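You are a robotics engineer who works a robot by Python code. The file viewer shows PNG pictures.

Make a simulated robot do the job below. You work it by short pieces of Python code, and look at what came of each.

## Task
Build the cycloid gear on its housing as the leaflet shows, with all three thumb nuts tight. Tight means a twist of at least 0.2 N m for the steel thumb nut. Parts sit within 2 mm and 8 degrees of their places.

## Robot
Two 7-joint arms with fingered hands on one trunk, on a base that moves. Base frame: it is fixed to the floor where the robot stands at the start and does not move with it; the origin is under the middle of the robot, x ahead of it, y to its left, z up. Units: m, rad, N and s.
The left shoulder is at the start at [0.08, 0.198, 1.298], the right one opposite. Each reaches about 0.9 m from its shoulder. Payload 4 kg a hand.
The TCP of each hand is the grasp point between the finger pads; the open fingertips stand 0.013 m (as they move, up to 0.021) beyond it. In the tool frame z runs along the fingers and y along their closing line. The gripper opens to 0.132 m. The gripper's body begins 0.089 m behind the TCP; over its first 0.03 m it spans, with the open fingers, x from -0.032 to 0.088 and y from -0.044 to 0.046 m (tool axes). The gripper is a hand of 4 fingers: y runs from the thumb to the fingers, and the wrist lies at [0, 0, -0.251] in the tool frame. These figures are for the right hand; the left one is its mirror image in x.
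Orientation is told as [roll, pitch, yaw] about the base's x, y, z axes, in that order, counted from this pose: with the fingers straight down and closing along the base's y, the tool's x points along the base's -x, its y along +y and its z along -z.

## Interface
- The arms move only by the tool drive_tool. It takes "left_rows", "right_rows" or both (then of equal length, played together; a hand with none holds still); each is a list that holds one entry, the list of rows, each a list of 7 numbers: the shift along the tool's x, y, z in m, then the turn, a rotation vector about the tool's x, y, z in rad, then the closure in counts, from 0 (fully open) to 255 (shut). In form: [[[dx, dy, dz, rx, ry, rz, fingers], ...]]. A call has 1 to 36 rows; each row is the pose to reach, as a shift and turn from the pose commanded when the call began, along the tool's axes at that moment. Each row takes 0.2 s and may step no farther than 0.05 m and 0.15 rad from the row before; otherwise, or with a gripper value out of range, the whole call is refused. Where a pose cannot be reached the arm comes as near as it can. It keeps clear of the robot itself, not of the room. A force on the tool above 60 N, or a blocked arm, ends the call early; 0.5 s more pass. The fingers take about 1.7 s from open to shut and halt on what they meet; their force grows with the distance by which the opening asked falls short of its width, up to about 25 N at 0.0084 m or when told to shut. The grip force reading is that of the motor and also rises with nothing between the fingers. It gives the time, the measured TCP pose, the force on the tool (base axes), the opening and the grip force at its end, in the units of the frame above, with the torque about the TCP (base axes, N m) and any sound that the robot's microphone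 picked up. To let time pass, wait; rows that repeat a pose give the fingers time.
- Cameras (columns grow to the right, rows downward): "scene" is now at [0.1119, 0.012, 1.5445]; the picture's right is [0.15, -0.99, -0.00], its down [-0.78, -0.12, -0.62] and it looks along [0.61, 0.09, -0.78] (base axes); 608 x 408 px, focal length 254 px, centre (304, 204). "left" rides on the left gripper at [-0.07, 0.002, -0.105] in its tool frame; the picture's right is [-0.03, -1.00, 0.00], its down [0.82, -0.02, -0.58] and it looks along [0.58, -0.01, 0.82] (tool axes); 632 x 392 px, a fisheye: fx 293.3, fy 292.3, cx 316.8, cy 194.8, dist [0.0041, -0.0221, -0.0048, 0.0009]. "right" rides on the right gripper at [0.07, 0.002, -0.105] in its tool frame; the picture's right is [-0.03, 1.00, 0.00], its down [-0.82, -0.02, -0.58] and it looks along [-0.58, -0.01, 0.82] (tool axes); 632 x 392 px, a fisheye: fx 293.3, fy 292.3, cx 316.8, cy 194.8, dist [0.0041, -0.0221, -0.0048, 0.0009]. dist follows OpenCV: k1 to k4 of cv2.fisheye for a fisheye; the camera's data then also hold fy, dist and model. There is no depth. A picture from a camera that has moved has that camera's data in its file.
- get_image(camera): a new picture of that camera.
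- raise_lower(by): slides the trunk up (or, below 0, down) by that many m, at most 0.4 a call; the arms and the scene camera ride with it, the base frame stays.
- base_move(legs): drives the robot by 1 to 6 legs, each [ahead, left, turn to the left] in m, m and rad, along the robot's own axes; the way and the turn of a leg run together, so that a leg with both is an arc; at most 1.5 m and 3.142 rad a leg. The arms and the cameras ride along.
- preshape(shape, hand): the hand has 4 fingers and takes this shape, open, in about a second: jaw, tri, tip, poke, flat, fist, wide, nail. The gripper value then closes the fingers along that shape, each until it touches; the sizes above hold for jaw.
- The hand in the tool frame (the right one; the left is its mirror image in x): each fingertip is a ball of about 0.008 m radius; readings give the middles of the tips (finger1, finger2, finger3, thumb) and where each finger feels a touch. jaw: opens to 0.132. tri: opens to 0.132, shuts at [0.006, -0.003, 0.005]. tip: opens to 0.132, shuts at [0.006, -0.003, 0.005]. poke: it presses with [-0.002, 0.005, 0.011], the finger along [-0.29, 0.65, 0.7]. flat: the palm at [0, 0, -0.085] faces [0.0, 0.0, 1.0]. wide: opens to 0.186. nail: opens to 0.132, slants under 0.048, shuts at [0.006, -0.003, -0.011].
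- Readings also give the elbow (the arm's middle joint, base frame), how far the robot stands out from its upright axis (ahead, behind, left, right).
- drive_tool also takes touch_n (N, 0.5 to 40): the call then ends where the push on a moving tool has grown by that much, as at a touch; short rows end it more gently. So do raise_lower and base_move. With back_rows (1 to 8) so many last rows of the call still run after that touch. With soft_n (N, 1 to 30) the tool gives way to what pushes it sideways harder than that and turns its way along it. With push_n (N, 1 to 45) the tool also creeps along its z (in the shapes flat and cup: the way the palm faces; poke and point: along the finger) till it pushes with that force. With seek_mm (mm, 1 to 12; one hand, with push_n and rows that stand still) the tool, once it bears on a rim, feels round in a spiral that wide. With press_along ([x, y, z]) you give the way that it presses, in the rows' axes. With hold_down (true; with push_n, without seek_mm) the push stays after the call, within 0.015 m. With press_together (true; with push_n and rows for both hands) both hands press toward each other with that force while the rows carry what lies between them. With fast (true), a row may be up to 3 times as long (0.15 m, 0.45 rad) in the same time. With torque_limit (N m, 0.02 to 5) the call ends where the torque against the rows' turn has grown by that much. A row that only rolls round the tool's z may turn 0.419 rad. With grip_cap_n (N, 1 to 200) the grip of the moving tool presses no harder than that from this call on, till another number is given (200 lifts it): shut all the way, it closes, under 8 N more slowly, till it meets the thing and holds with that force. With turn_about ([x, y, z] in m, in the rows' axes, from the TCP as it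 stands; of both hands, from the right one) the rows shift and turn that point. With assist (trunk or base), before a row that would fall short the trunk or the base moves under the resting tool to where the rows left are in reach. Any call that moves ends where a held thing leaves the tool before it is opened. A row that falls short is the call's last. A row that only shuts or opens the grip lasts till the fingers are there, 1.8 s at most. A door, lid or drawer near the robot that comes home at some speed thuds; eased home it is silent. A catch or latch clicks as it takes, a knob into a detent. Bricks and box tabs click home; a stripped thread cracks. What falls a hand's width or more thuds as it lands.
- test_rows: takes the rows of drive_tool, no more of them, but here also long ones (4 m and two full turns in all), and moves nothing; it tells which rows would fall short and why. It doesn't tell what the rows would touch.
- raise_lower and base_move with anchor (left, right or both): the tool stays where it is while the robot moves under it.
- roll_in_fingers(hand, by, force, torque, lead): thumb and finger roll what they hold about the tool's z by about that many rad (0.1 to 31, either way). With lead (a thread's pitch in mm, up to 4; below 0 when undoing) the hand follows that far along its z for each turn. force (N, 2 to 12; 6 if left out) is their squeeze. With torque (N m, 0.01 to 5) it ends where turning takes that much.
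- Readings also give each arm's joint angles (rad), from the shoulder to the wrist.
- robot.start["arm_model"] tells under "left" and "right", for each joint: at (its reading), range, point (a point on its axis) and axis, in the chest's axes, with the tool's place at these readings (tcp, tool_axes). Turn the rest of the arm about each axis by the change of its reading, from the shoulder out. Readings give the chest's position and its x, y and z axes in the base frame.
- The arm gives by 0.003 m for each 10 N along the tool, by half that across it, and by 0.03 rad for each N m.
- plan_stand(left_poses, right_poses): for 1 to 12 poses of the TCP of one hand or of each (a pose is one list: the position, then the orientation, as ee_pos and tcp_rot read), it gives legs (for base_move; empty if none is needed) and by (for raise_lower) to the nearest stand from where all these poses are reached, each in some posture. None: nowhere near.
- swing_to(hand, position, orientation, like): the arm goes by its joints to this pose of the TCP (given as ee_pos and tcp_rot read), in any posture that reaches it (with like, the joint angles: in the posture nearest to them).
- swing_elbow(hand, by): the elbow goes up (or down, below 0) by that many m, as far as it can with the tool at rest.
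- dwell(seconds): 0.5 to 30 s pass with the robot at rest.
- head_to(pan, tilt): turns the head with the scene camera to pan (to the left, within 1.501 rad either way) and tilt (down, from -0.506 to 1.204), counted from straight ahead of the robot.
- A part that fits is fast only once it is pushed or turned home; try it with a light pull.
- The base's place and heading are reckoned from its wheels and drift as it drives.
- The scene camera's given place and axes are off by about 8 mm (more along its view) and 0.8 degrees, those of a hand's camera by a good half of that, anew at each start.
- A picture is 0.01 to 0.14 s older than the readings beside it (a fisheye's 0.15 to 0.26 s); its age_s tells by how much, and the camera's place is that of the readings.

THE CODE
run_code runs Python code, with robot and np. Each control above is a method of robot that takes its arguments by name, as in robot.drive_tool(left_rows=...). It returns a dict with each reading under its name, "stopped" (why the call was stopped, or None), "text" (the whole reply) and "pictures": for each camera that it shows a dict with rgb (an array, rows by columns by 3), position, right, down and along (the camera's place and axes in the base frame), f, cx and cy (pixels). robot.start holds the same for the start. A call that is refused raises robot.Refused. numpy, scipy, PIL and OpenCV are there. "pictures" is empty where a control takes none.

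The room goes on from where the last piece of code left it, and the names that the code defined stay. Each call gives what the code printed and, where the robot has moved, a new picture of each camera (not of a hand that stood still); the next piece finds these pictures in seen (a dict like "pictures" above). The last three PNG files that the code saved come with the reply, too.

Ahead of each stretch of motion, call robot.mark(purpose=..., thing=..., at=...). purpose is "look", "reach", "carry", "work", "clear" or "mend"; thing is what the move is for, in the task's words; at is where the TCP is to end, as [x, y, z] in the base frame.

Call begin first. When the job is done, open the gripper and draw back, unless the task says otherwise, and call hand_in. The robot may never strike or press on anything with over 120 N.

Request:
begin()

```text
The code runs in /workdir/runs/start0.
time: 0.0
left_ee_pos: [0.302, 0.0976, 0.9539]
left_tcp_rot: [0.0, 0.0, -0.001]
left_force: [0.2, 0.5, 0.5]
left_ft_torque: [-0.02, 0.02, 0.01]
left_width: 0.132
left_grip_force: 0.0
left_shape: jaw
left_fingertips: [[-0.0185, 0.074, 0.005], [0.0177, 0.0742, 0.0052], [0.0178, -0.0743, 0.0051], [-0.0179, -0.0734, 0.0052]]
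left_joint angles: [-0.422, -1.161, 1.639, 1.571, 1.89, 2.813, -2.4]
left_elbow: [0.039, 0.2159, 1.0983]
right_ee_pos: [0.3471, -0.1724, 0.9546]
right_tcp_rot: [0.001, -0.002, 0.0]
right_force: [-0.3, 0.1, 0.5]
right_ft_torque: [0.0, 0.01, 0.01]
right_width: 0.132
right_grip_force: 0.1
right_shape: jaw
right_fingertips: [[0.0178, 0.0739, 0.0051], [-0.0181, 0.0741, 0.005], [-0.018, -0.0736, 0.0053], [0.0177, -0.0744, 0.0052]]
right_joint angles: [-0.089, -1.033, 1.642, 1.45, 1.847, 2.861, 0.367]
right_elbow: [0.0625, -0.2003, 1.0961]
trunk travel left (down, up): [-0.707, 0.133]
robot x, y, heading: [-0.0026, -0.0011, 0.002]
stands out: [0.405, 0.275, 0.334, 0.275]
chest position: [0.0015, -0.0001, 1.2983]
chest axes: [[1.0, 0.0, -0.0006], [0.0, 1.0, 0.0], [0.0006, 0.0, 1.0]]
head pan, tilt: [0.147, 0.902]
at 0 s; pictures: scene, right, left
```

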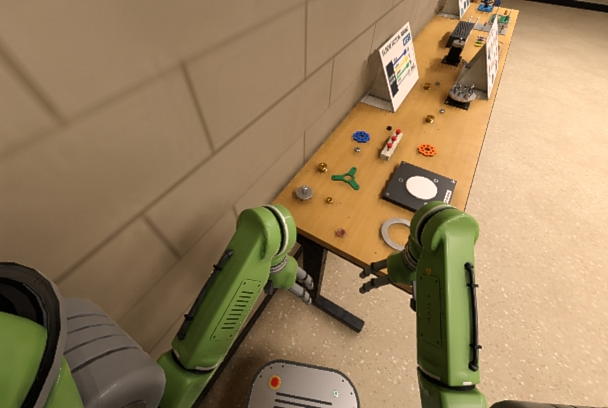

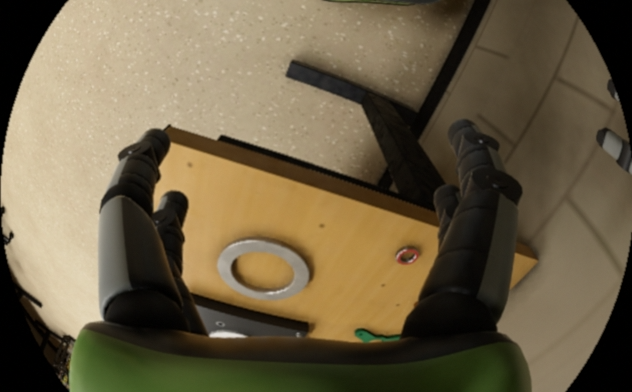

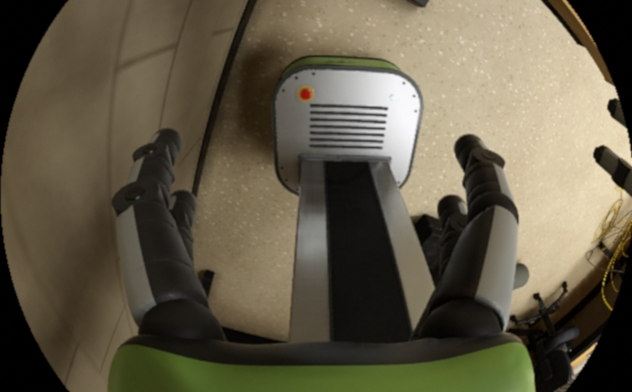

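```python
import numpy as np, cv2, json
from PIL import Image
S=robot.start
print([k for k in S.keys()])
for k,v in S['pictures'].items():
    print(k,{a:(b if a!='rgb' else b.shape) for a,b in v.items()})
print(S['arm_model'])
im=S['pictures']['scene']['rgb']
def crop(im,x0,y0,x1,y1,s,name):
    c=im[y0:y1,x0:x1]
    c=cv2.resize(c,None,fx=s,fy=s,interpolation=cv2.INTER_CUBIC)
    Image.fromarray(c).save(name)
crop(im,270,100,490,270,5,'a.png')
crop(im,350,0,530,130,6,'b.png')
```

```text
['stopped', 'text', 'time', 'left_ee_pos', 'left_tcp_rot', 'left_force', 'left_ft_torque', 'left_width', 'left_grip_force', 'left_shape', 'left_fingertips', 'left_joint angles', 'left_elbow', 'right_ee_pos', 'right_tcp_rot', 'right_force', 'right_ft_torque', 'right_width', 'right_grip_force', 'right_shape', 'right_fingertips', 'right_joint angles', 'right_elbow', 'trunk travel left (down, up)', 'robot x, y, heading', 'stands out', 'chest position', 'chest axes', 'head pan, tilt', 'pictures', 'arm_model']
scene {'position': array([0.1119, 0.012 , 1.5445]), 'right': array([ 1.469e-01, -9.891e-01, -1.000e-04]), 'down': array([-0.7764, -0.1152, -0.6197]), 'along': array([ 0.6129,  0.0912, -0.7849]), 'f': 253.7, 'cx': 304.0, 'cy': 204.0, 'age_s': 0.047, 'rgb': (408, 608, 3)}
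right {'position': array([ 0.2785, -0.1715,  1.0586]), 'right': array([2.400e-02, 9.997e-01, 7.000e-04]), 'down': array([ 0.816 , -0.02  ,  0.5777]), 'along': array([ 0.5776, -0.0133, -0.8162]), 'f': 293.3, 'cx': 316.8, 'cy': 194.8, 'fy': 292.3, 'dist': array([ 0.0041, -0.0221, -0.0048,  0.0009]), 'model': 'fisheye', 'age_s': 0.206, 'rgb': (392, 632, 3)}
left {'position': array([0.3717, 0.0994, 1.0604]), 'right': array([ 2.490e-02, -9.997e-01,  9.000e-04]), 'down': array([-0.8156, -0.0198,  0.5784]), 'along': array([-0.5782, -0.0151, -0.8157]), 'f': 293.3, 'cx': 316.8, 'cy': 194.8, 'fy': 292.3, 'dist': array([ 0.0041, -0.0221, -0.0048,  0.0009]), 'model': 'fisheye', 'age_s': 0.243, 'rgb': (392, 632, 3)}
{'left': {'at': [-0.42167, -1.15995, 1.63817, 1.5701, 1.89089, 2.81295, -2.39965], 'range': [[-1.8675, 1.8675], [-1.15192, 2.16421], [-0.45379, 1.65806], [0.03491, 2.56563], [-2.86234, 2.86234], [-2.86234, 2.86234], [-3.00197, 3.00197]], 'point': [[0.0792, 0.1976, 0.1002], [0.0793, 0.1976, 0.0002], [-0.0612, 0.2606, -0.067], [0.0386, 0.2159, -0.1994], [0.1328, 0.1736, -0.1865], [0.3009, 0.0982, -0.0911], [0.3009, 0.0982, -0.1611]], 'axis': [[-0.0006, 0.0, 1.0], [-0.4093, -0.9124, -0.0002], [-0.4093, -0.9124, -0.0002], [-0.4093, -0.9124, -0.0002], [-0.8101, 0.3635, -0.4601], [-0.6387, 0.5851, 0.4997], [-0.0006, 0.0001, 1.0]], 'slides': [False, False, False, False, False, False, False], 'tcp': [0.3011, 0.0982, -0.3424], 'tool_axes': [[-1.0, 0.0, -0.0006], [0.0, 1.0, -0.0001], [0.0006, -0.0001, -1.0]]}, 'right': {'at': [-0.08954, -1.03289, 1.64253, 1.45124, 1.84726, 2.86007, 0.366], 'range': [[-1.8675, 1.8675], [-1.15192, 2.16421], [-0.45379, 1.65806], [0.03491, 2.56563], [-2.86234, 2.86234], [-2.86234, 2.86234], [-3.00197, 3.00197]], 'point': [[0.0792, -0.1975, 0.1002], [0.0793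, -0.1975, 0.0002], [-0.0643, -0.2104, -0.0859], [0.0609, -0.1991, -0.2029], [0.1636, -0.1899, -0.1887], [0.3459, -0.1735, -0.091], [0.346, -0.1735, -0.161]], 'axis': [[0.0006, 0.0, -1.0], [0.0895, -0.996, 0.0001], [0.0895, -0.996, 0.0001], [0.0895, -0.996, 0.0001], [0.8786, 0.079, 0.4711], [0.8091, 0.31, -0.4992], [0.001, 0.0003, -1.0]], 'slides': [False, False, False, False, False, False, False], 'tcp': [0.3461, -0.1735, -0.3423], 'tool_axes': [[-1.0, 0.0002, -0.001], [0.0002, 1.0, 0.0003], [0.001, 0.0003, -1.0]]}}
at 0 s; pictures: a.png, b.png
```

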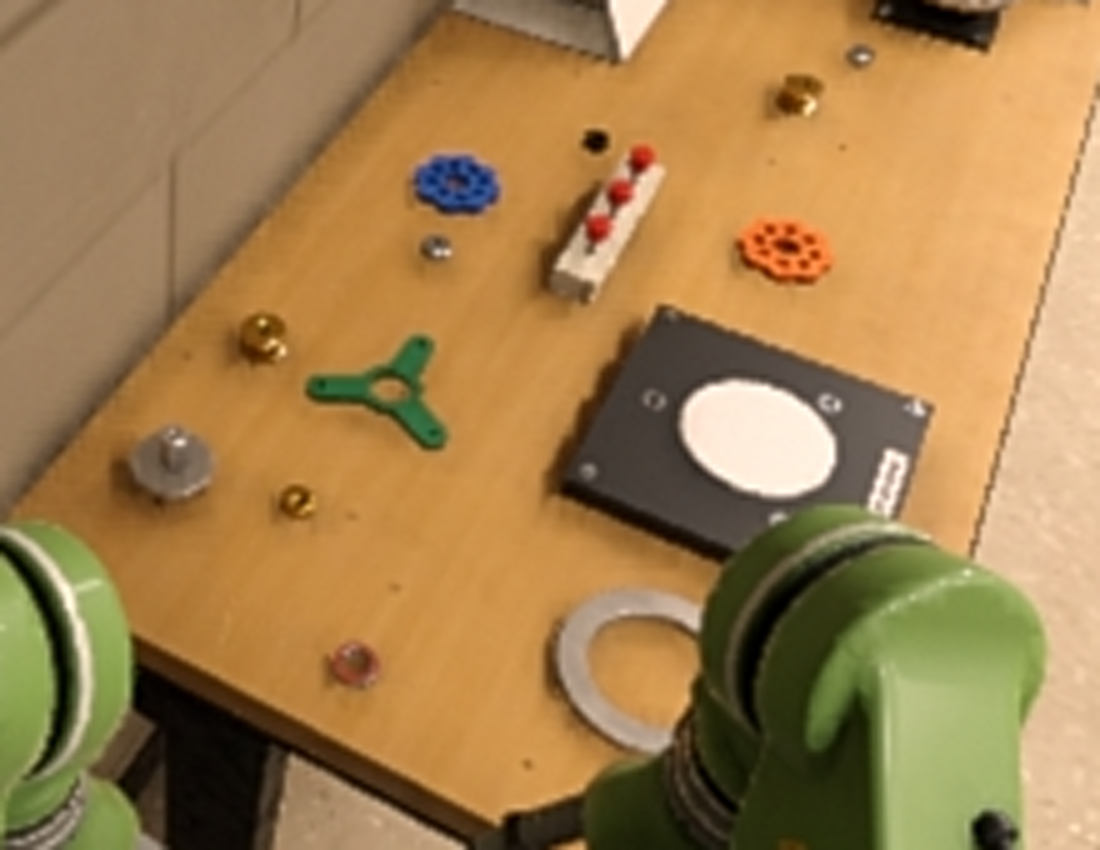

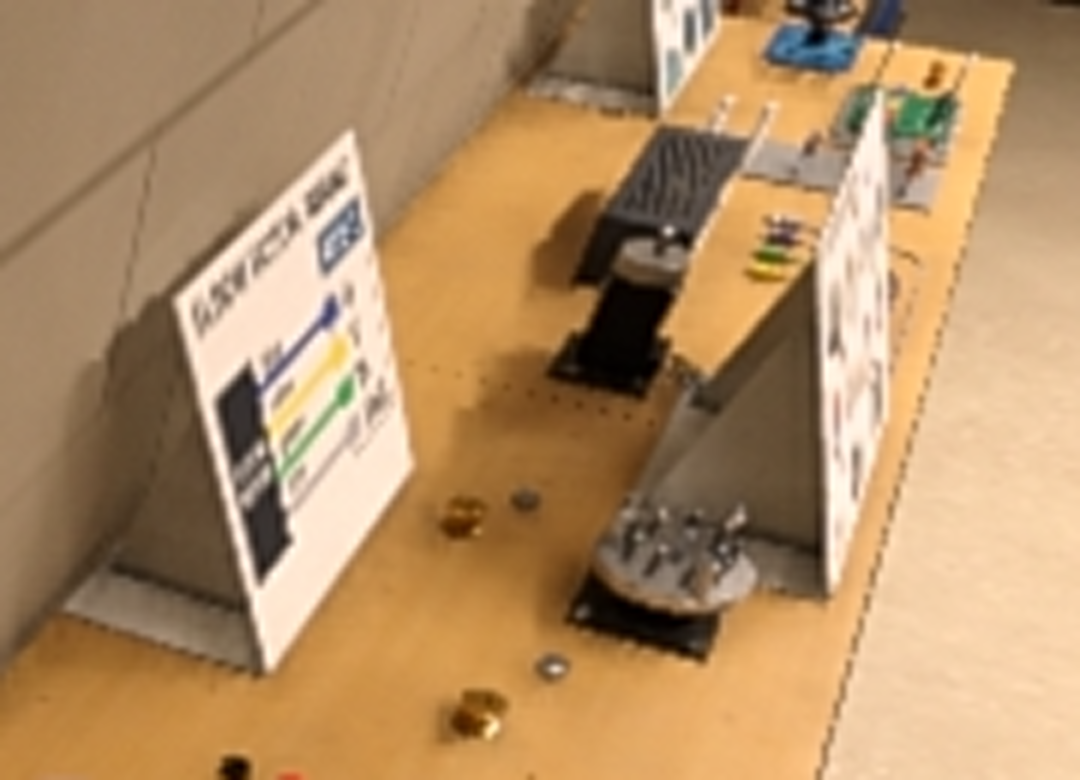

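```python
def ray(p,u,v):
    if p.get('model')=='fisheye':
        K=np.array([[p['f'],0,p['cx']],[0,p['fy'],p['cy']],[0,0,1.]])
        x=(u-p['cx'])/p['f']; y=(v-p['cy'])/p['fy']
        td=np.hypot(x,y); th=td; k=p['dist']
        for i in range(20):
            f=th*(1+k[0]*th**2+k[1]*th**4+k[2]*th**6+k[3]*th**8)-td
            df=1+3*k[0]*th**2+5*k[1]*th**4+7*k[2]*th**6+9*k[3]*th**8
            th-=f/df
        s=np.sin(th)/td if td>1e-9 else 1
        d=np.array([x*s,y*s,np.cos(th)])
    else:
        d=np.array([(u-p['cx'])/p['f'],(v-p['cy'])/p['f'],1.])
    w=d[0]*np.array(p['right'])+d[1]*np.array(p['down'])+d[2]*np.array(p['along'])
    return np.array(p['position'],float), w/np.linalg.norm(w)
def onz(p,u,v,z):
    o,d=ray(p,u,v); return o+d*(z-o[2])/d[2]
def proj(p,X):
    X=np.atleast_2d(np.array(X,float))-np.array(p['position'])
    x=X@np.array(p['right']); y=X@np.array(p['down']); z=X@np.array(p['along'])
    if p.get('model')=='fisheye':
        r=np.hypot(x,y); th=np.arctan2(r,z); k=p['dist']
        td=th*(1+k[0]*th**2+k[1]*th**4+k[2]*th**6+k[3]*th**8)
        s=td/np.maximum(r,1e-12)
        return np.stack([p['cx']+p['f']*x*s,p['cy']+p['fy']*y*s],1)
    return np.stack([p['cx']+p['f']*x/z,p['cy']+p['f']*y/z],1)
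def tri(obs):
    A=np.zeros((3,3));b=np.zeros(3);R=[]
    for p,u,v in obs:
        o,d=ray(p,u,v);M=np.eye(3)-np.outer(d,d);A+=M;b+=M@o;R.append((o,M))
    X=np.linalg.solve(A,b)
    return X,[float(np.linalg.norm(M@(X-o))) for o,M in R]
np.set_printoptions(precision=4,suppress=True)
P0=S['pictures']
print(tri([(P0['scene'],341,233),(P0['right'],407,256)]))
print(tri([(P0['scene'],375.5,252.8),(P0['right'],321.5,225.5)]))
z=0.75
X,_=tri([(P0['scene'],341,233),(P0['right'],407,256)]);z=X[2]-0.005
for n,(u,v) in dict(edge1=(467,205),edge2=(492,105),farR=(518,10),corner=(273,203),back=(360,101),near=(298,229),near2=(368,264),housing=(460,97),leafL=(488,99),leafR=(498,68),flowL=(394,111),flowR=(419,78),plate=(421,187),spider=(347,177),cam=(303,193),blue=(361,137),orange=(427,150),rack=(391,147),ring=(398,234),brass=(430,119),steel=(442,111),brass2=(427,86),steel2=(437,83)).items():
    print(n,onz(P0['scene'],u,v,z))
print(onz(P0['right'],168,127,z),onz(P0['right'],538,260,z))
print('leg',onz(P0['scene'],361,330,0.0),onz(P0['right'],290,68,0.03))
```

```text
(array([ 0.6018, -0.0457,  0.7709]), [0.0035020167036397864, 0.003502016703639809])
(array([ 0.5586, -0.1726,  0.7419]), [0.001902248313470384, 0.0019022483134703797])
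edge1 [ 0.8082 -0.5266  0.7659]
edge2 [ 1.5808 -0.8435  0.7659]
farR [ 3.4417 -1.6273  0.7659]
corner [0.707  0.2235 0.7659]
back [ 1.5142 -0.1053  0.7659]
near [0.6024 0.107  0.7659]
near2 [ 0.5017 -0.1431  0.7659]
housing [ 1.6445 -0.6845  0.7659]
leafL [ 1.6452 -0.8402  0.7659]
leafR [ 2.0747 -1.0256  0.7659]
flowL [ 1.4375 -0.2915  0.7659]
flowR [ 1.8498 -0.4774  0.7659]
plate [ 0.8792 -0.3621  0.7659]
spider [ 0.8921 -0.0575  0.7659]
cam [0.7754 0.1148 0.7659]
blue [ 1.1783 -0.1141  0.7659]
orange [ 1.1246 -0.4218  0.7659]
rack [ 1.122  -0.2558  0.7659]
ring [ 0.634  -0.2501  0.7659]
brass [ 1.3877 -0.4754  0.7659]
steel [ 1.4762 -0.5528  0.7659]
brass2 [ 1.7503 -0.5127  0.7659]
steel2 [ 1.7986 -0.5804  0.7659]
[ 0.3851 -0.3459  0.7659] [0.6551 0.2578 0.7659]
leg [ 0.4798 -0.2541  0.    ] [ 0.4644 -0.2681  0.03  ]
at 0 s; pictures: none, as the robot has not moved
```

```python
robot.mark(purpose="look",thing="aisle along the table",at=[0.347,-0.172,0.955])
r=robot.head_to(pan=-0.9,tilt=0.75)
print(r['text'])
```

```text
time: 1.7
left_ee_pos: [0.3021, 0.0975, 0.9539]
left_tcp_rot: [0.0, 0.0, -0.001]
left_force: [-0.7, 0.5, -0.3]
left_ft_torque: [0.0, 0.01, 0.0]
left_width: 0.132
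left_grip_force: 0.0
left_shape: jaw
left_fingertips: [[-0.0185, 0.074, 0.005], [0.0177, 0.0742, 0.0052], [0.0178, -0.0743, 0.0051], [-0.0179, -0.0734, 0.0052]]
left_joint angles: [-0.422, -1.161, 1.639, 1.571, 1.89, 2.813, -2.4]
left_elbow: [0.039, 0.2159, 1.0983]
right_ee_pos: [0.3471, -0.1725, 0.9546]
right_tcp_rot: [0.001, -0.002, 0.0]
right_force: [0.0, -0.1, 0.3]
right_ft_torque: [-0.01, -0.01, -0.01]
right_width: 0.132
right_grip_force: 0.1
right_shape: jaw
right_fingertips: [[0.0178, 0.0739, 0.0051], [-0.0181, 0.0741, 0.005], [-0.018, -0.0736, 0.0053], [0.0177, -0.0744, 0.0052]]
right_joint angles: [-0.089, -1.033, 1.642, 1.45, 1.847, 2.861, 0.367]
right_elbow: [0.0625, -0.2003, 1.0961]
trunk travel left (down, up): [-0.707, 0.133]
robot x, y, heading: [-0.0026, -0.0011, 0.002]
stands out: [0.405, 0.275, 0.334, 0.275]
chest position: [0.0016, -0.0001, 1.2982]
chest axes: [[1.0, 0.0, -0.0006], [0.0, 1.0, 0.0001], [0.0006, -0.0001, 1.0]]
head pan, tilt: [-0.902, 0.75]
at 2 s; pictures: scene
```

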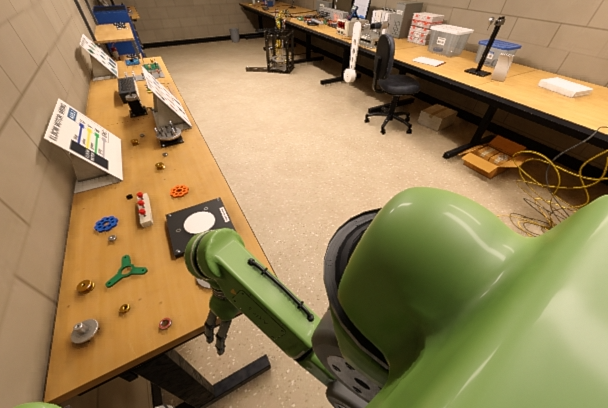

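```python
P1=seen['scene']
for n,(u,v) in dict(chair=(385,132),box=(490,178),cable=(515,225),foot=(445,156),foot2=(268,365),foot3=(180,405)).items():
    print(n,onz(P1,u,v,0.02))
z=0.75
pts={}
for n,(u,v) in dict(corner=(45,401),near=(200,334),e1=(262,250),e2=(200,132),e3=(162,58),b1=(62,280),b2=(88,95),housing=(170,140),cam=(85,332),spider=(127,270),blue=(106,223),orange=(180,191),red=(165,324)).items():
    pts[n]=onz(P1,u,v,z);print(n,pts[n])
d=pts['e3']-pts['e1'];print(np.degrees(np.arctan2(d[1],d[0])))
d=pts['b2']-pts['corner'];print(np.degrees(np.arctan2(d[1],d[0])))
crop(P1['rgb'],40,30,260,210,5,'a.png')
```

```text
chair [ 1.1348 -3.0688  0.02  ]
box [-0.1119 -2.8187  0.02  ]
cable [-0.3982 -2.2383  0.02  ]
foot [ 0.3628 -2.9592  0.02  ]
foot2 [ 0.4847 -0.2683  0.02  ]
foot3 [0.6988 0.1146 0.02  ]
corner [0.6854 0.235  0.75  ]
near [ 0.5138 -0.1064  0.75  ]
e1 [ 0.5895 -0.4427  0.75  ]
e2 [ 1.6115 -0.8747  0.75  ]
e3 [ 3.6037 -1.7271  0.75  ]
b1 [1.0506 0.0878 0.75  ]
b2 [ 2.9494 -0.6776  0.75  ]
housing [ 1.6697 -0.6909  0.75  ]
cam [0.792  0.1061 0.75  ]
spider [ 0.9119 -0.0736  0.75  ]
blue [ 1.2207 -0.1263  0.75  ]
orange [ 1.1632 -0.4454  0.75  ]
red [ 0.6239 -0.0567  0.75  ]
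-23.079631688235725
-21.952936046328432
at 2 s; pictures: a.png
```

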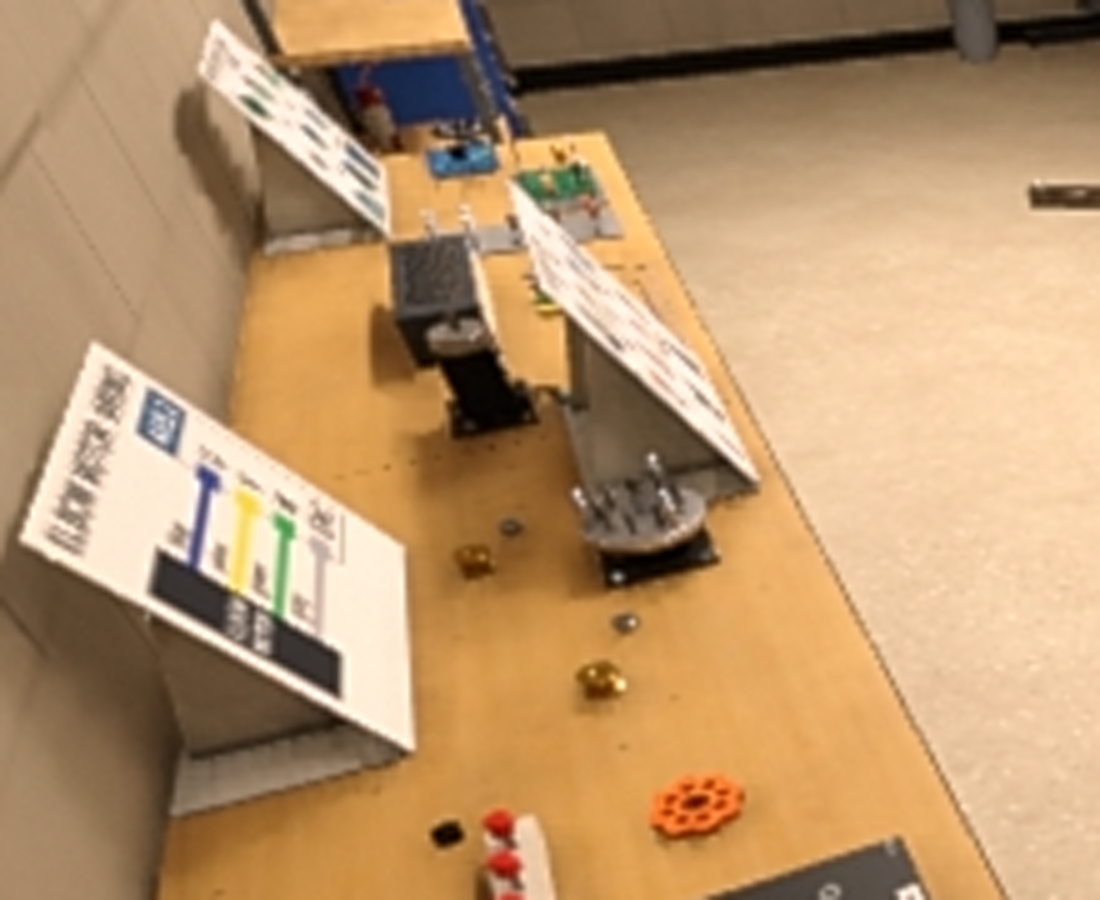

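```python
TH=np.radians(-22.5)
U=np.array([np.cos(TH),np.sin(TH),0]);N=np.array([-np.sin(TH),np.cos(TH),0])
def un(u,n,z=0): return U*u+N*n+np.array([0,0,z])
def toun(p): p=np.array(p,float); return np.array([p@U,p@N,p[2]])
def leg(cur,tgt):
    # constant-twist leg from cur (x,y,h) to tgt
    d=np.array(tgt[:2])-np.array(cur[:2]); th=(tgt[2]-cur[2]+np.pi)%(2*np.pi)-np.pi
    a=cur[2]+th/2
    v=np.array([np.cos(a)*d[0]+np.sin(a)*d[1],-np.sin(a)*d[0]+np.cos(a)*d[1]])
    if abs(th)>1e-6: v*= (th/2)/np.sin(th/2)
    return [float(v[0]),float(v[1]),float(th)]
cur=r['robot x, y, heading']
w1=list(un(0.22,-0.70)[:2])+[0.0]
w2=list(un(1.62,-0.72)[:2])+[TH+np.pi/2]
L=[leg(cur,w1),leg(w1,w2)];print(L,w2)
robot.mark(purpose="look",thing="leaflet and housing",at=list(un(1.79,-0.37,0.955)))
r=robot.base_move(legs=L)
print(r['stopped'],r['robot x, y, heading'])
r=robot.head_to(pan=-0.1,tilt=0.8)
print(r['text'])
```

```text
[[-0.06275469085598818, -0.7297437597040252, -0.0019999999999997797], [0.8070366003074083, -1.24598396064485, 1.178097245096172]] [np.float64(1.22115277136542), np.float64(-1.285140423839572), np.float64(1.1780972450961724)]
None [1.2169, -1.2516, 1.193]
time: 14.2
left_ee_pos: [1.2369, -0.9398, 0.9558]
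left_tcp_rot: [-0.001, 0.002, 1.196]
left_force: [-1.0, 0.3, -0.2]
left_ft_torque: [0.05, -0.01, 0.03]
left_width: 0.132
left_grip_force: 0.0
left_shape: jaw
left_fingertips: [[-0.0185, 0.074, 0.005], [0.0177, 0.0742, 0.0052], [0.0178, -0.0743, 0.0051], [-0.0179, -0.0734, 0.0052]]
left_joint angles: [-0.421, -1.161, 1.641, 1.567, 1.89, 2.813, -2.4]
left_elbow: [1.0302, -1.1416, 1.1011]
right_ee_pos: [1.5061, -0.997, 0.9547]
right_tcp_rot: [0.0, -0.001, 1.198]
right_force: [0.3, 0.3, -0.2]
right_ft_torque: [0.04, -0.04, -0.01]
right_width: 0.132
right_grip_force: 0.1
right_shape: jaw
right_fingertips: [[0.0178, 0.0739, 0.0051], [-0.0181, 0.0741, 0.005], [-0.018, -0.0736, 0.0053], [0.0177, -0.0744, 0.0052]]
right_joint angles: [-0.089, -1.033, 1.644, 1.45, 1.847, 2.861, 0.367]
right_elbow: [1.4255, -1.2726, 1.0948]
trunk travel left (down, up): [-0.707, 0.133]
robot x, y, heading: [1.2165, -1.2517, 1.193]
stands out: [0.405, 0.275, 0.334, 0.275]
chest position: [1.2182, -1.2559, 1.2984]
chest axes: [[0.365, 0.931, -0.0006], [-0.931, 0.365, 0.0001], [0.0003, 0.0005, 1.0]]
head pan, tilt: [-0.101, 0.798]
at 14 s; pictures: scene, right, left
```

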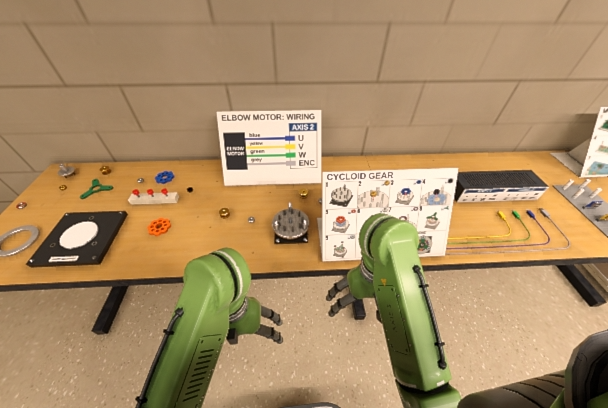

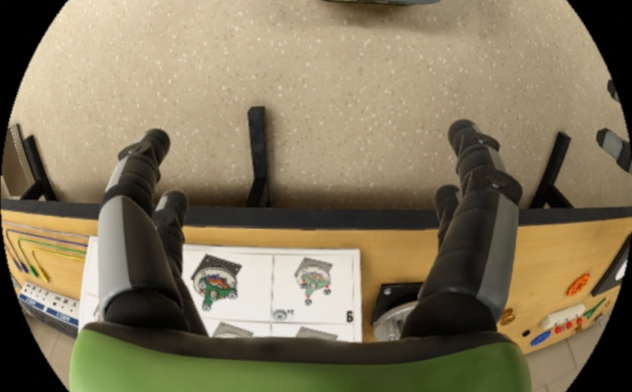

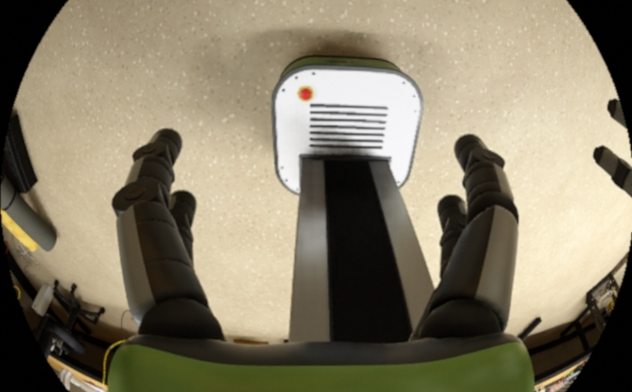

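```python
P2=dict(seen)
crop(P2['scene']['rgb'],260,160,470,270,6,'a.png')
crop(P2['scene']['rgb'],0,150,270,280,5,'b.png')
im=P2['right']['rgb'][::-1,::-1].copy()
crop(im,180,30,570,180,4,'c.png')
z=0.75
for n,(u,v) in dict(leafBL=(323,261),leafBR=(444,256),hBL=(274,244),hBR=(308,243),e1=(0,286),e2=(600,258),b1=(53,160),b2=(550,151)).items():
    print(n,toun(onz(P2['scene'],u,v,z)))
X,e=tri([(P2['scene'],323,261),(P2['right'],360,250)]);print(toun(X),e)
X,e=tri([(P2['scene'],274,244),(P2['right'],423,283)]);print(toun(X),e)
X,e=tri([(P2['scene'],159,227),(P2['right'],577,285)]);print(toun(X),e)
X,e=tri([(P2['scene'],325,170),(P1,142.5,66)]);print(toun(X),e)
print(toun(P2['right']['position']),toun(P2['scene']['position']))
```

```text
leafBL [ 1.7217 -0.0892  0.75  ]
leafBR [ 2.169  -0.1047  0.75  ]
hBL [1.5445 0.0002 0.75  ]
hBR [ 1.6749 -0.0058  0.75  ]
e1 [ 0.6264 -0.096   0.75  ]
e2 [ 2.7344 -0.1596  0.75  ]
b1 [0.3723 0.6391 0.75  ]
b2 [3.0713 0.502  0.75  ]
[ 1.7156 -0.1031  0.766 ] [0.005154928045509786, 0.005154928045509801]
[1.5507 0.0412 0.7099] [0.014146888856451354, 0.014146888856450837]
[1.1025 0.08   0.7871] [0.008471672047520414, 0.008471672047520699]
[ 1.717  -0.0315  1.168 ] [0.03720080968054486, 0.03720080968054501]
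[ 1.7739 -0.4143  1.0593] [ 1.6126 -0.5761  1.5534]
at 14 s; pictures: a.png, b.png, c.png
```

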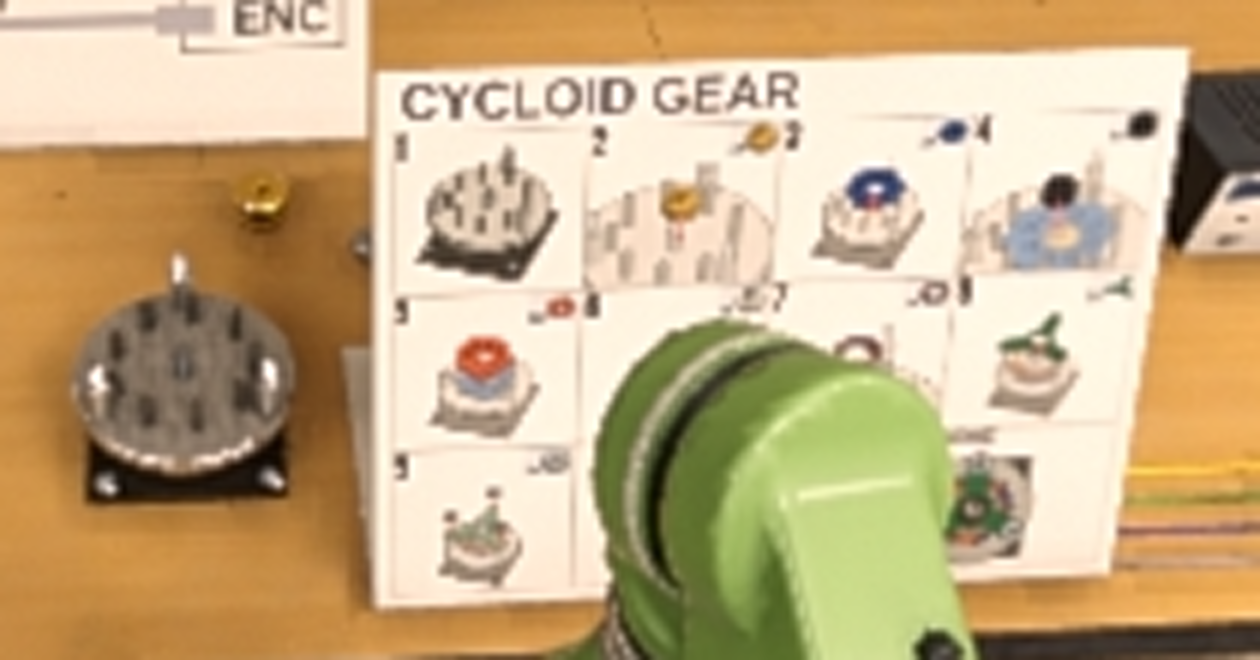

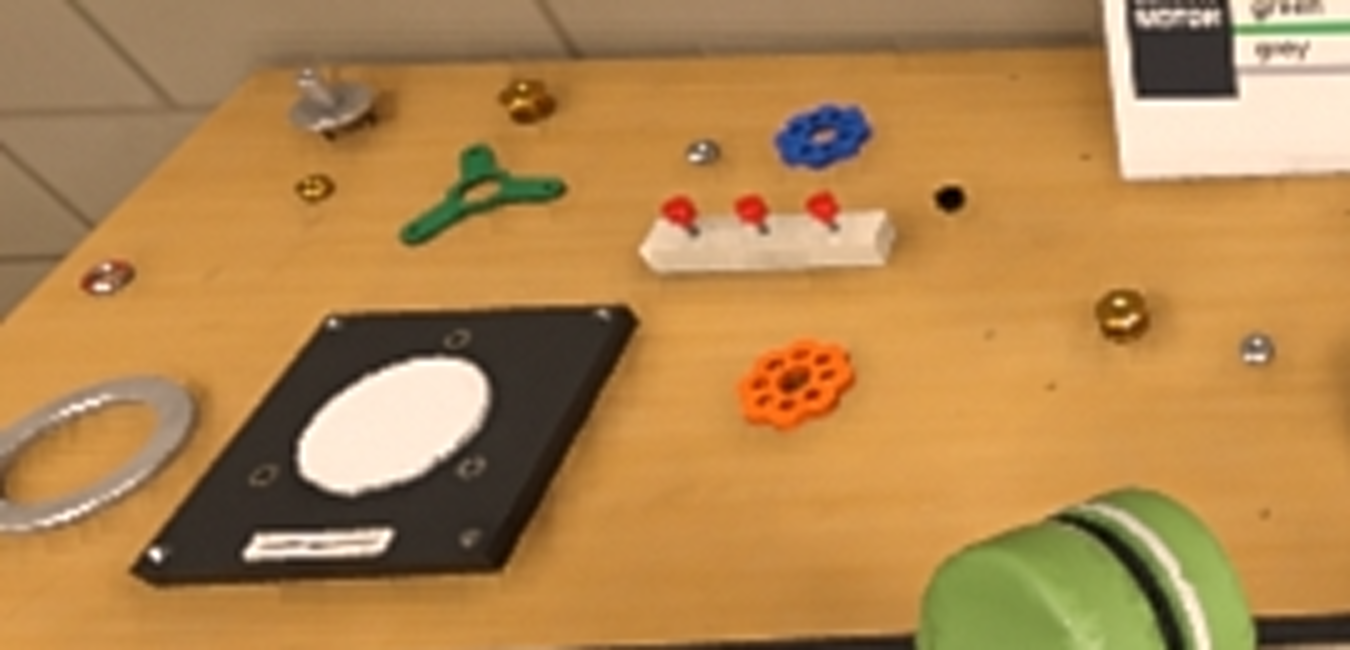

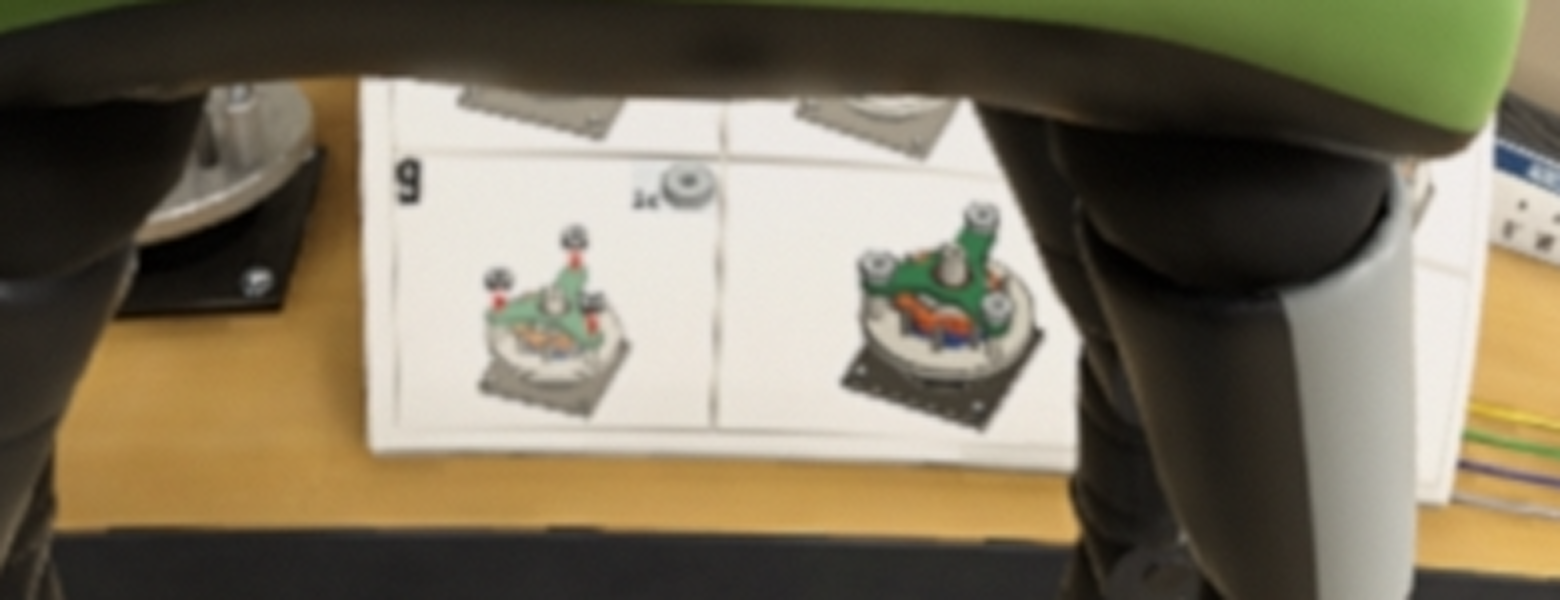

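```python
from scipy.spatial.transform import Rotation as Rot
from scipy.optimize import least_squares
sc=P2['scene']
e1=onz(sc,0,286,0.76);e2=onz(sc,600,258,0.76);d=e2-e1;print(np.degrees(np.arctan2(d[1],d[0])))
e1=onz(sc,53,160,0.76);e2=onz(sc,550,151,0.76);d=e2-e1;print(np.degrees(np.arctan2(d[1],d[0])))
e1=onz(P2['right'],30,215,0.76);e2=onz(P2['right'],600,220,0.76);d=e1-e2;print(np.degrees(np.arctan2(d[1],d[0])),toun(e1),toun(e2))
px=np.array([[322.5,261],[444.8,255.6],[457.8,167.8],[322.8,171.8]])
def corners(x):
    o=np.array([x[0],x[1],0.76]);a=np.array([np.cos(x[2]),np.sin(x[2]),0]);b=np.array([-np.sin(x[2]),np.cos(x[2]),0])*np.sin(x[3])+np.array([0,0,np.cos(x[3])])
    return np.array([o,o+a*x[4],o+a*x[4]+b*x[5],o+b*x[5]])
s=least_squares(lambda x:(proj(sc,corners(x))-px).ravel(),[1.55,-0.74,TH,0.5,0.44,0.3]);print(s.x,np.degrees(s.x[2:4]),s.fun)
LC=corners(s.x);print([toun(c) for c in LC])
```

```text
-24.22837587210132
-25.40750026121684
-23.485949151273736 [ 2.3939 -0.1527  0.76  ] [ 1.1574 -0.1314  0.76  ]
[ 1.5525 -0.7456 -0.4264  0.5108  0.4459  0.3208] [-24.4313  29.2695] [ 0.2862 -0.1371 -0.0455  0.1309  0.0448 -0.0431 -0.2612  0.0498]
[array([ 1.7197, -0.0947,  0.76  ]), array([ 2.1654, -0.1097,  0.76  ]), array([2.1706, 0.047 , 1.0398]), array([1.7249, 0.0621, 1.0398])]
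at 14 s; pictures: none, as the robot has not moved
```

```python
TH=np.radians(-24.4)
U=np.array([np.cos(TH),np.sin(TH),0]);N=np.array([-np.sin(TH),np.cos(TH),0]);Z=np.array([0,0,1.])
R0=np.diag([-1.,1,-1])
def rpy2R(r): return Rot.from_euler('xyz',r).as_matrix()@R0
def R2rpy(R): return Rot.from_matrix(R@R0).as_euler('xyz')
ST={'r':r}
GR={'left':0,'right':0}
def upd(r): ST['r']=r; return r
def pose(h): r=ST['r']; return np.array(r[h+'_ee_pos']),rpy2R(r[h+'_tcp_rot'])
def mkrows(h,wps,step=0.04,rstep=0.12,start=None,ease=False):
    p0,Rc=start if start is not None else pose(h)
    rows=[];pp,Rp,gp=p0,Rc,GR[h]
    for w in wps:
        p,R,g=w[:3]
        st=w[3] if len(w)>3 else step
        p=pp if p is None else np.array(p,float); R=Rp if R is None else R; g=gp if g is None else g
        rv=Rot.from_matrix(Rp.T@R).as_rotvec()
        n=max(1,int(np.ceil(np.linalg.norm(p-pp)/st-1e-6)),int(np.ceil(np.linalg.norm(rv)/rstep-1e-6)))
        for i in range(1,n+1):
            t=i/n
            pi=pp+(p-pp)*t;Ri=Rp@Rot.from_rotvec(rv*t).as_matrix()
            rows.append([float(x) for x in list(Rc.T@(pi-p0))+list(Rot.from_matrix(Rc.T@Ri).as_rotvec())]+[float(round(gp+(g-gp)*t))])
        pp,Rp,gp=p,R,g
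    return rows
def brief(r,hs=('left','right')):
    print('t',r['time'],'stopped',r['stopped'])
    for h in hs:
        print(' ',h,'pos',r[h+'_ee_pos'],'un',toun(r[h+'_ee_pos']),'rot',r[h+'_tcp_rot'],'F',r[h+'_force'],'T',r[h+'_ft_torque'],'w',r[h+'_width'],'gf',r[h+'_grip_force'])
    known=('time','left_','right_','trunk','robot x','stands','chest','head')
    for l in r['text'].split('\n'):
        if (not l.startswith(known)) or 'touch' in l or 'mean' in l: print('  >',l)
def go(h,wps,step=0.04,rstep=0.12,start=None,quiet=False,**kw):
    rows=mkrows(h,wps,step,rstep,start)
    r=upd(robot.drive_tool(**{h+'_rows':[rows]},**kw)); GR[h]=rows[-1][6]
    if not quiet: brief(r,(h,))
    return r
def test(h,wps,step=0.04,rstep=0.12):
    rows=mkrows(h,wps,step,rstep)
    r=robot.test_rows(**{h+'_rows':[rows]}); print(len(rows),r['text'])
HEAD=TH+np.pi/2
def toolR(yaw,pitch=0,roll=0): return rpy2R([roll,pitch,yaw])
CAM={'right':np.array([0.07,0.002,-0.105]),'left':np.array([-0.07,0.002,-0.105])}
la=(LC[1]-LC[0])/np.linalg.norm(LC[1]-LC[0]);lb=(LC[3]-LC[0])/np.linalg.norm(LC[3]-LC[0]);ln=np.cross(la,lb);print(ln)
Rl=toolR(HEAD,-np.radians(30));print(Rl)
def leafpose(a,b,d): return LC[0]+la*a+lb*b+ln*d-Rl@CAM['right']
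p=leafpose(0.12,0.16,0.215);print(p,toun(p),(p-LC[0])@ln)
test('right',[(p,Rl,0),(leafpose(0.33,0.16,0.215),Rl,0)])
```

```text
[-0.3608 -0.7942  0.4889]
[[-0.3578 -0.9107  0.2066]
 [-0.7887  0.4131  0.4553]
 [-0.5     0.     -0.866 ]]
[ 1.6651 -0.7925  0.9488] [ 1.8438 -0.0339  0.9488] 0.088973083631269
13 every row is in reach
right fingertips at the last pose, as now bent (base frame): [[1.784, -0.861, 0.936], [1.796, -0.833, 0.954], [1.931, -0.894, 0.953], [1.918, -0.922, 0.935]]
at 14 s; pictures: scene
```

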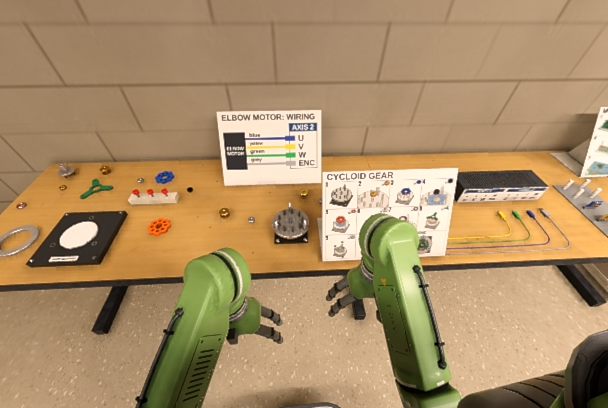

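```python
robot.mark(purpose="look",thing="leaflet",at=list(leafpose(0.16,0.17,0.215)))
r=go('right',[(leafpose(0.16,0.17,0.215),Rl,0)])
LA=robot.get_image(camera='right')['pictures']['right']
im=LA['rgb'][::-1,::-1].copy()
crop(im,130,50,500,392,3,'a.png')
```

```text
t 16.2 stopped None
  right pos [1.7042, -0.8045, 0.9598] un [ 1.8843 -0.0286  0.9598] rot [-0.002, -0.523, 1.145] F [0.2, -0.2, -0.5] T [0.02, 0.03, -0.01] w 0.132 gf 0.2
  > right joints allow a turn about the tool's z of: [2.269, -3.84]
at 16 s; pictures: scene, right, a.png
```

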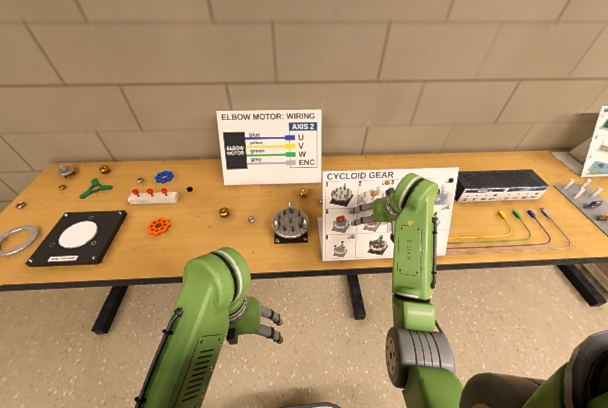

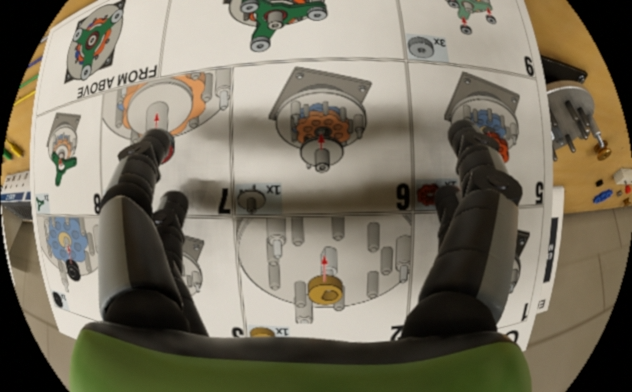

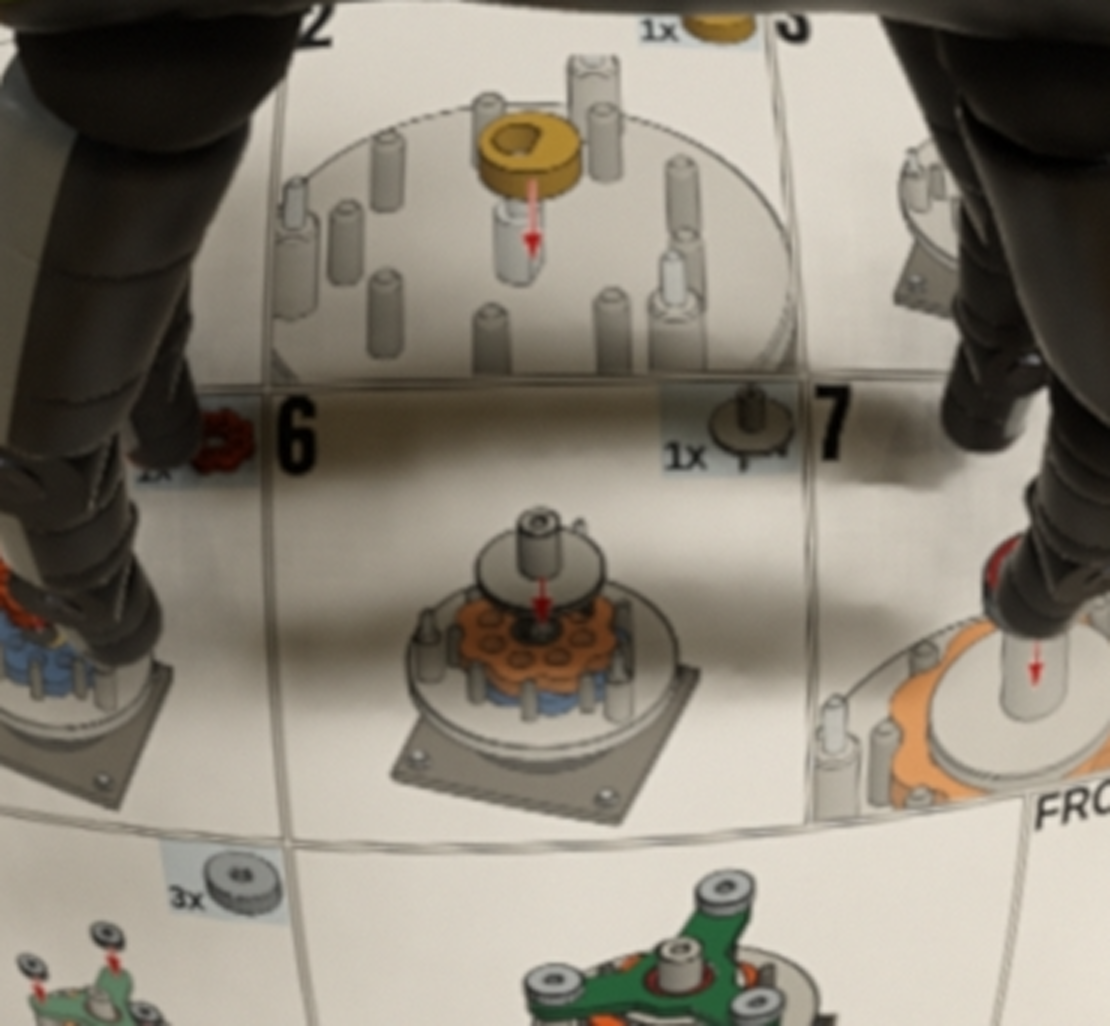

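```python
def rect(p,o,a,b,wa,wb,res,name=None,interp=cv2.INTER_CUBIC):
    # image of plane; o = top-left corner, a = right, b = down
    nx,ny=int(wa/res),int(wb/res)
    gx,gy=np.meshgrid((np.arange(nx)+.5)*res,(np.arange(ny)+.5)*res)
    X=o+gx.reshape(-1,1)*a+gy.reshape(-1,1)*b
    uv=proj(p,X).astype(np.float32).reshape(ny,nx,2)
    out=cv2.remap(p['rgb'],uv[...,0],uv[...,1],interp)
    if name: Image.fromarray(out).save(name)
    return out
robot.mark(purpose="look",thing="leaflet",at=list(leafpose(0.335,0.2,0.235)))
r=go('right',[(leafpose(0.335,0.2,0.235),Rl,0)])
LB=robot.get_image(camera='right')['pictures']['right']
rect(LB,LC[3]+la*0.18+lb*0.03+ln*0.02,la,-lb,0.3,0.38,0.0003,'a.png')
rect(LA,LC[3]-la*0.03+ln*0.02,la,-lb,0.5,0.35,0.0004,'b.png')
```

```text
t 17.8 stopped None
  right pos [1.8628, -0.879, 0.9924] un [ 2.0595 -0.031   0.9924] rot [0.001, -0.524, 1.145] F [-0.3, 0.3, 0.3] T [0.01, 0.01, 0.04] w 0.132 gf 0.0
  > right joints allow a turn about the tool's z of: [2.618, -3.491]
at 18 s; pictures: scene, right, a.png, b.png
```

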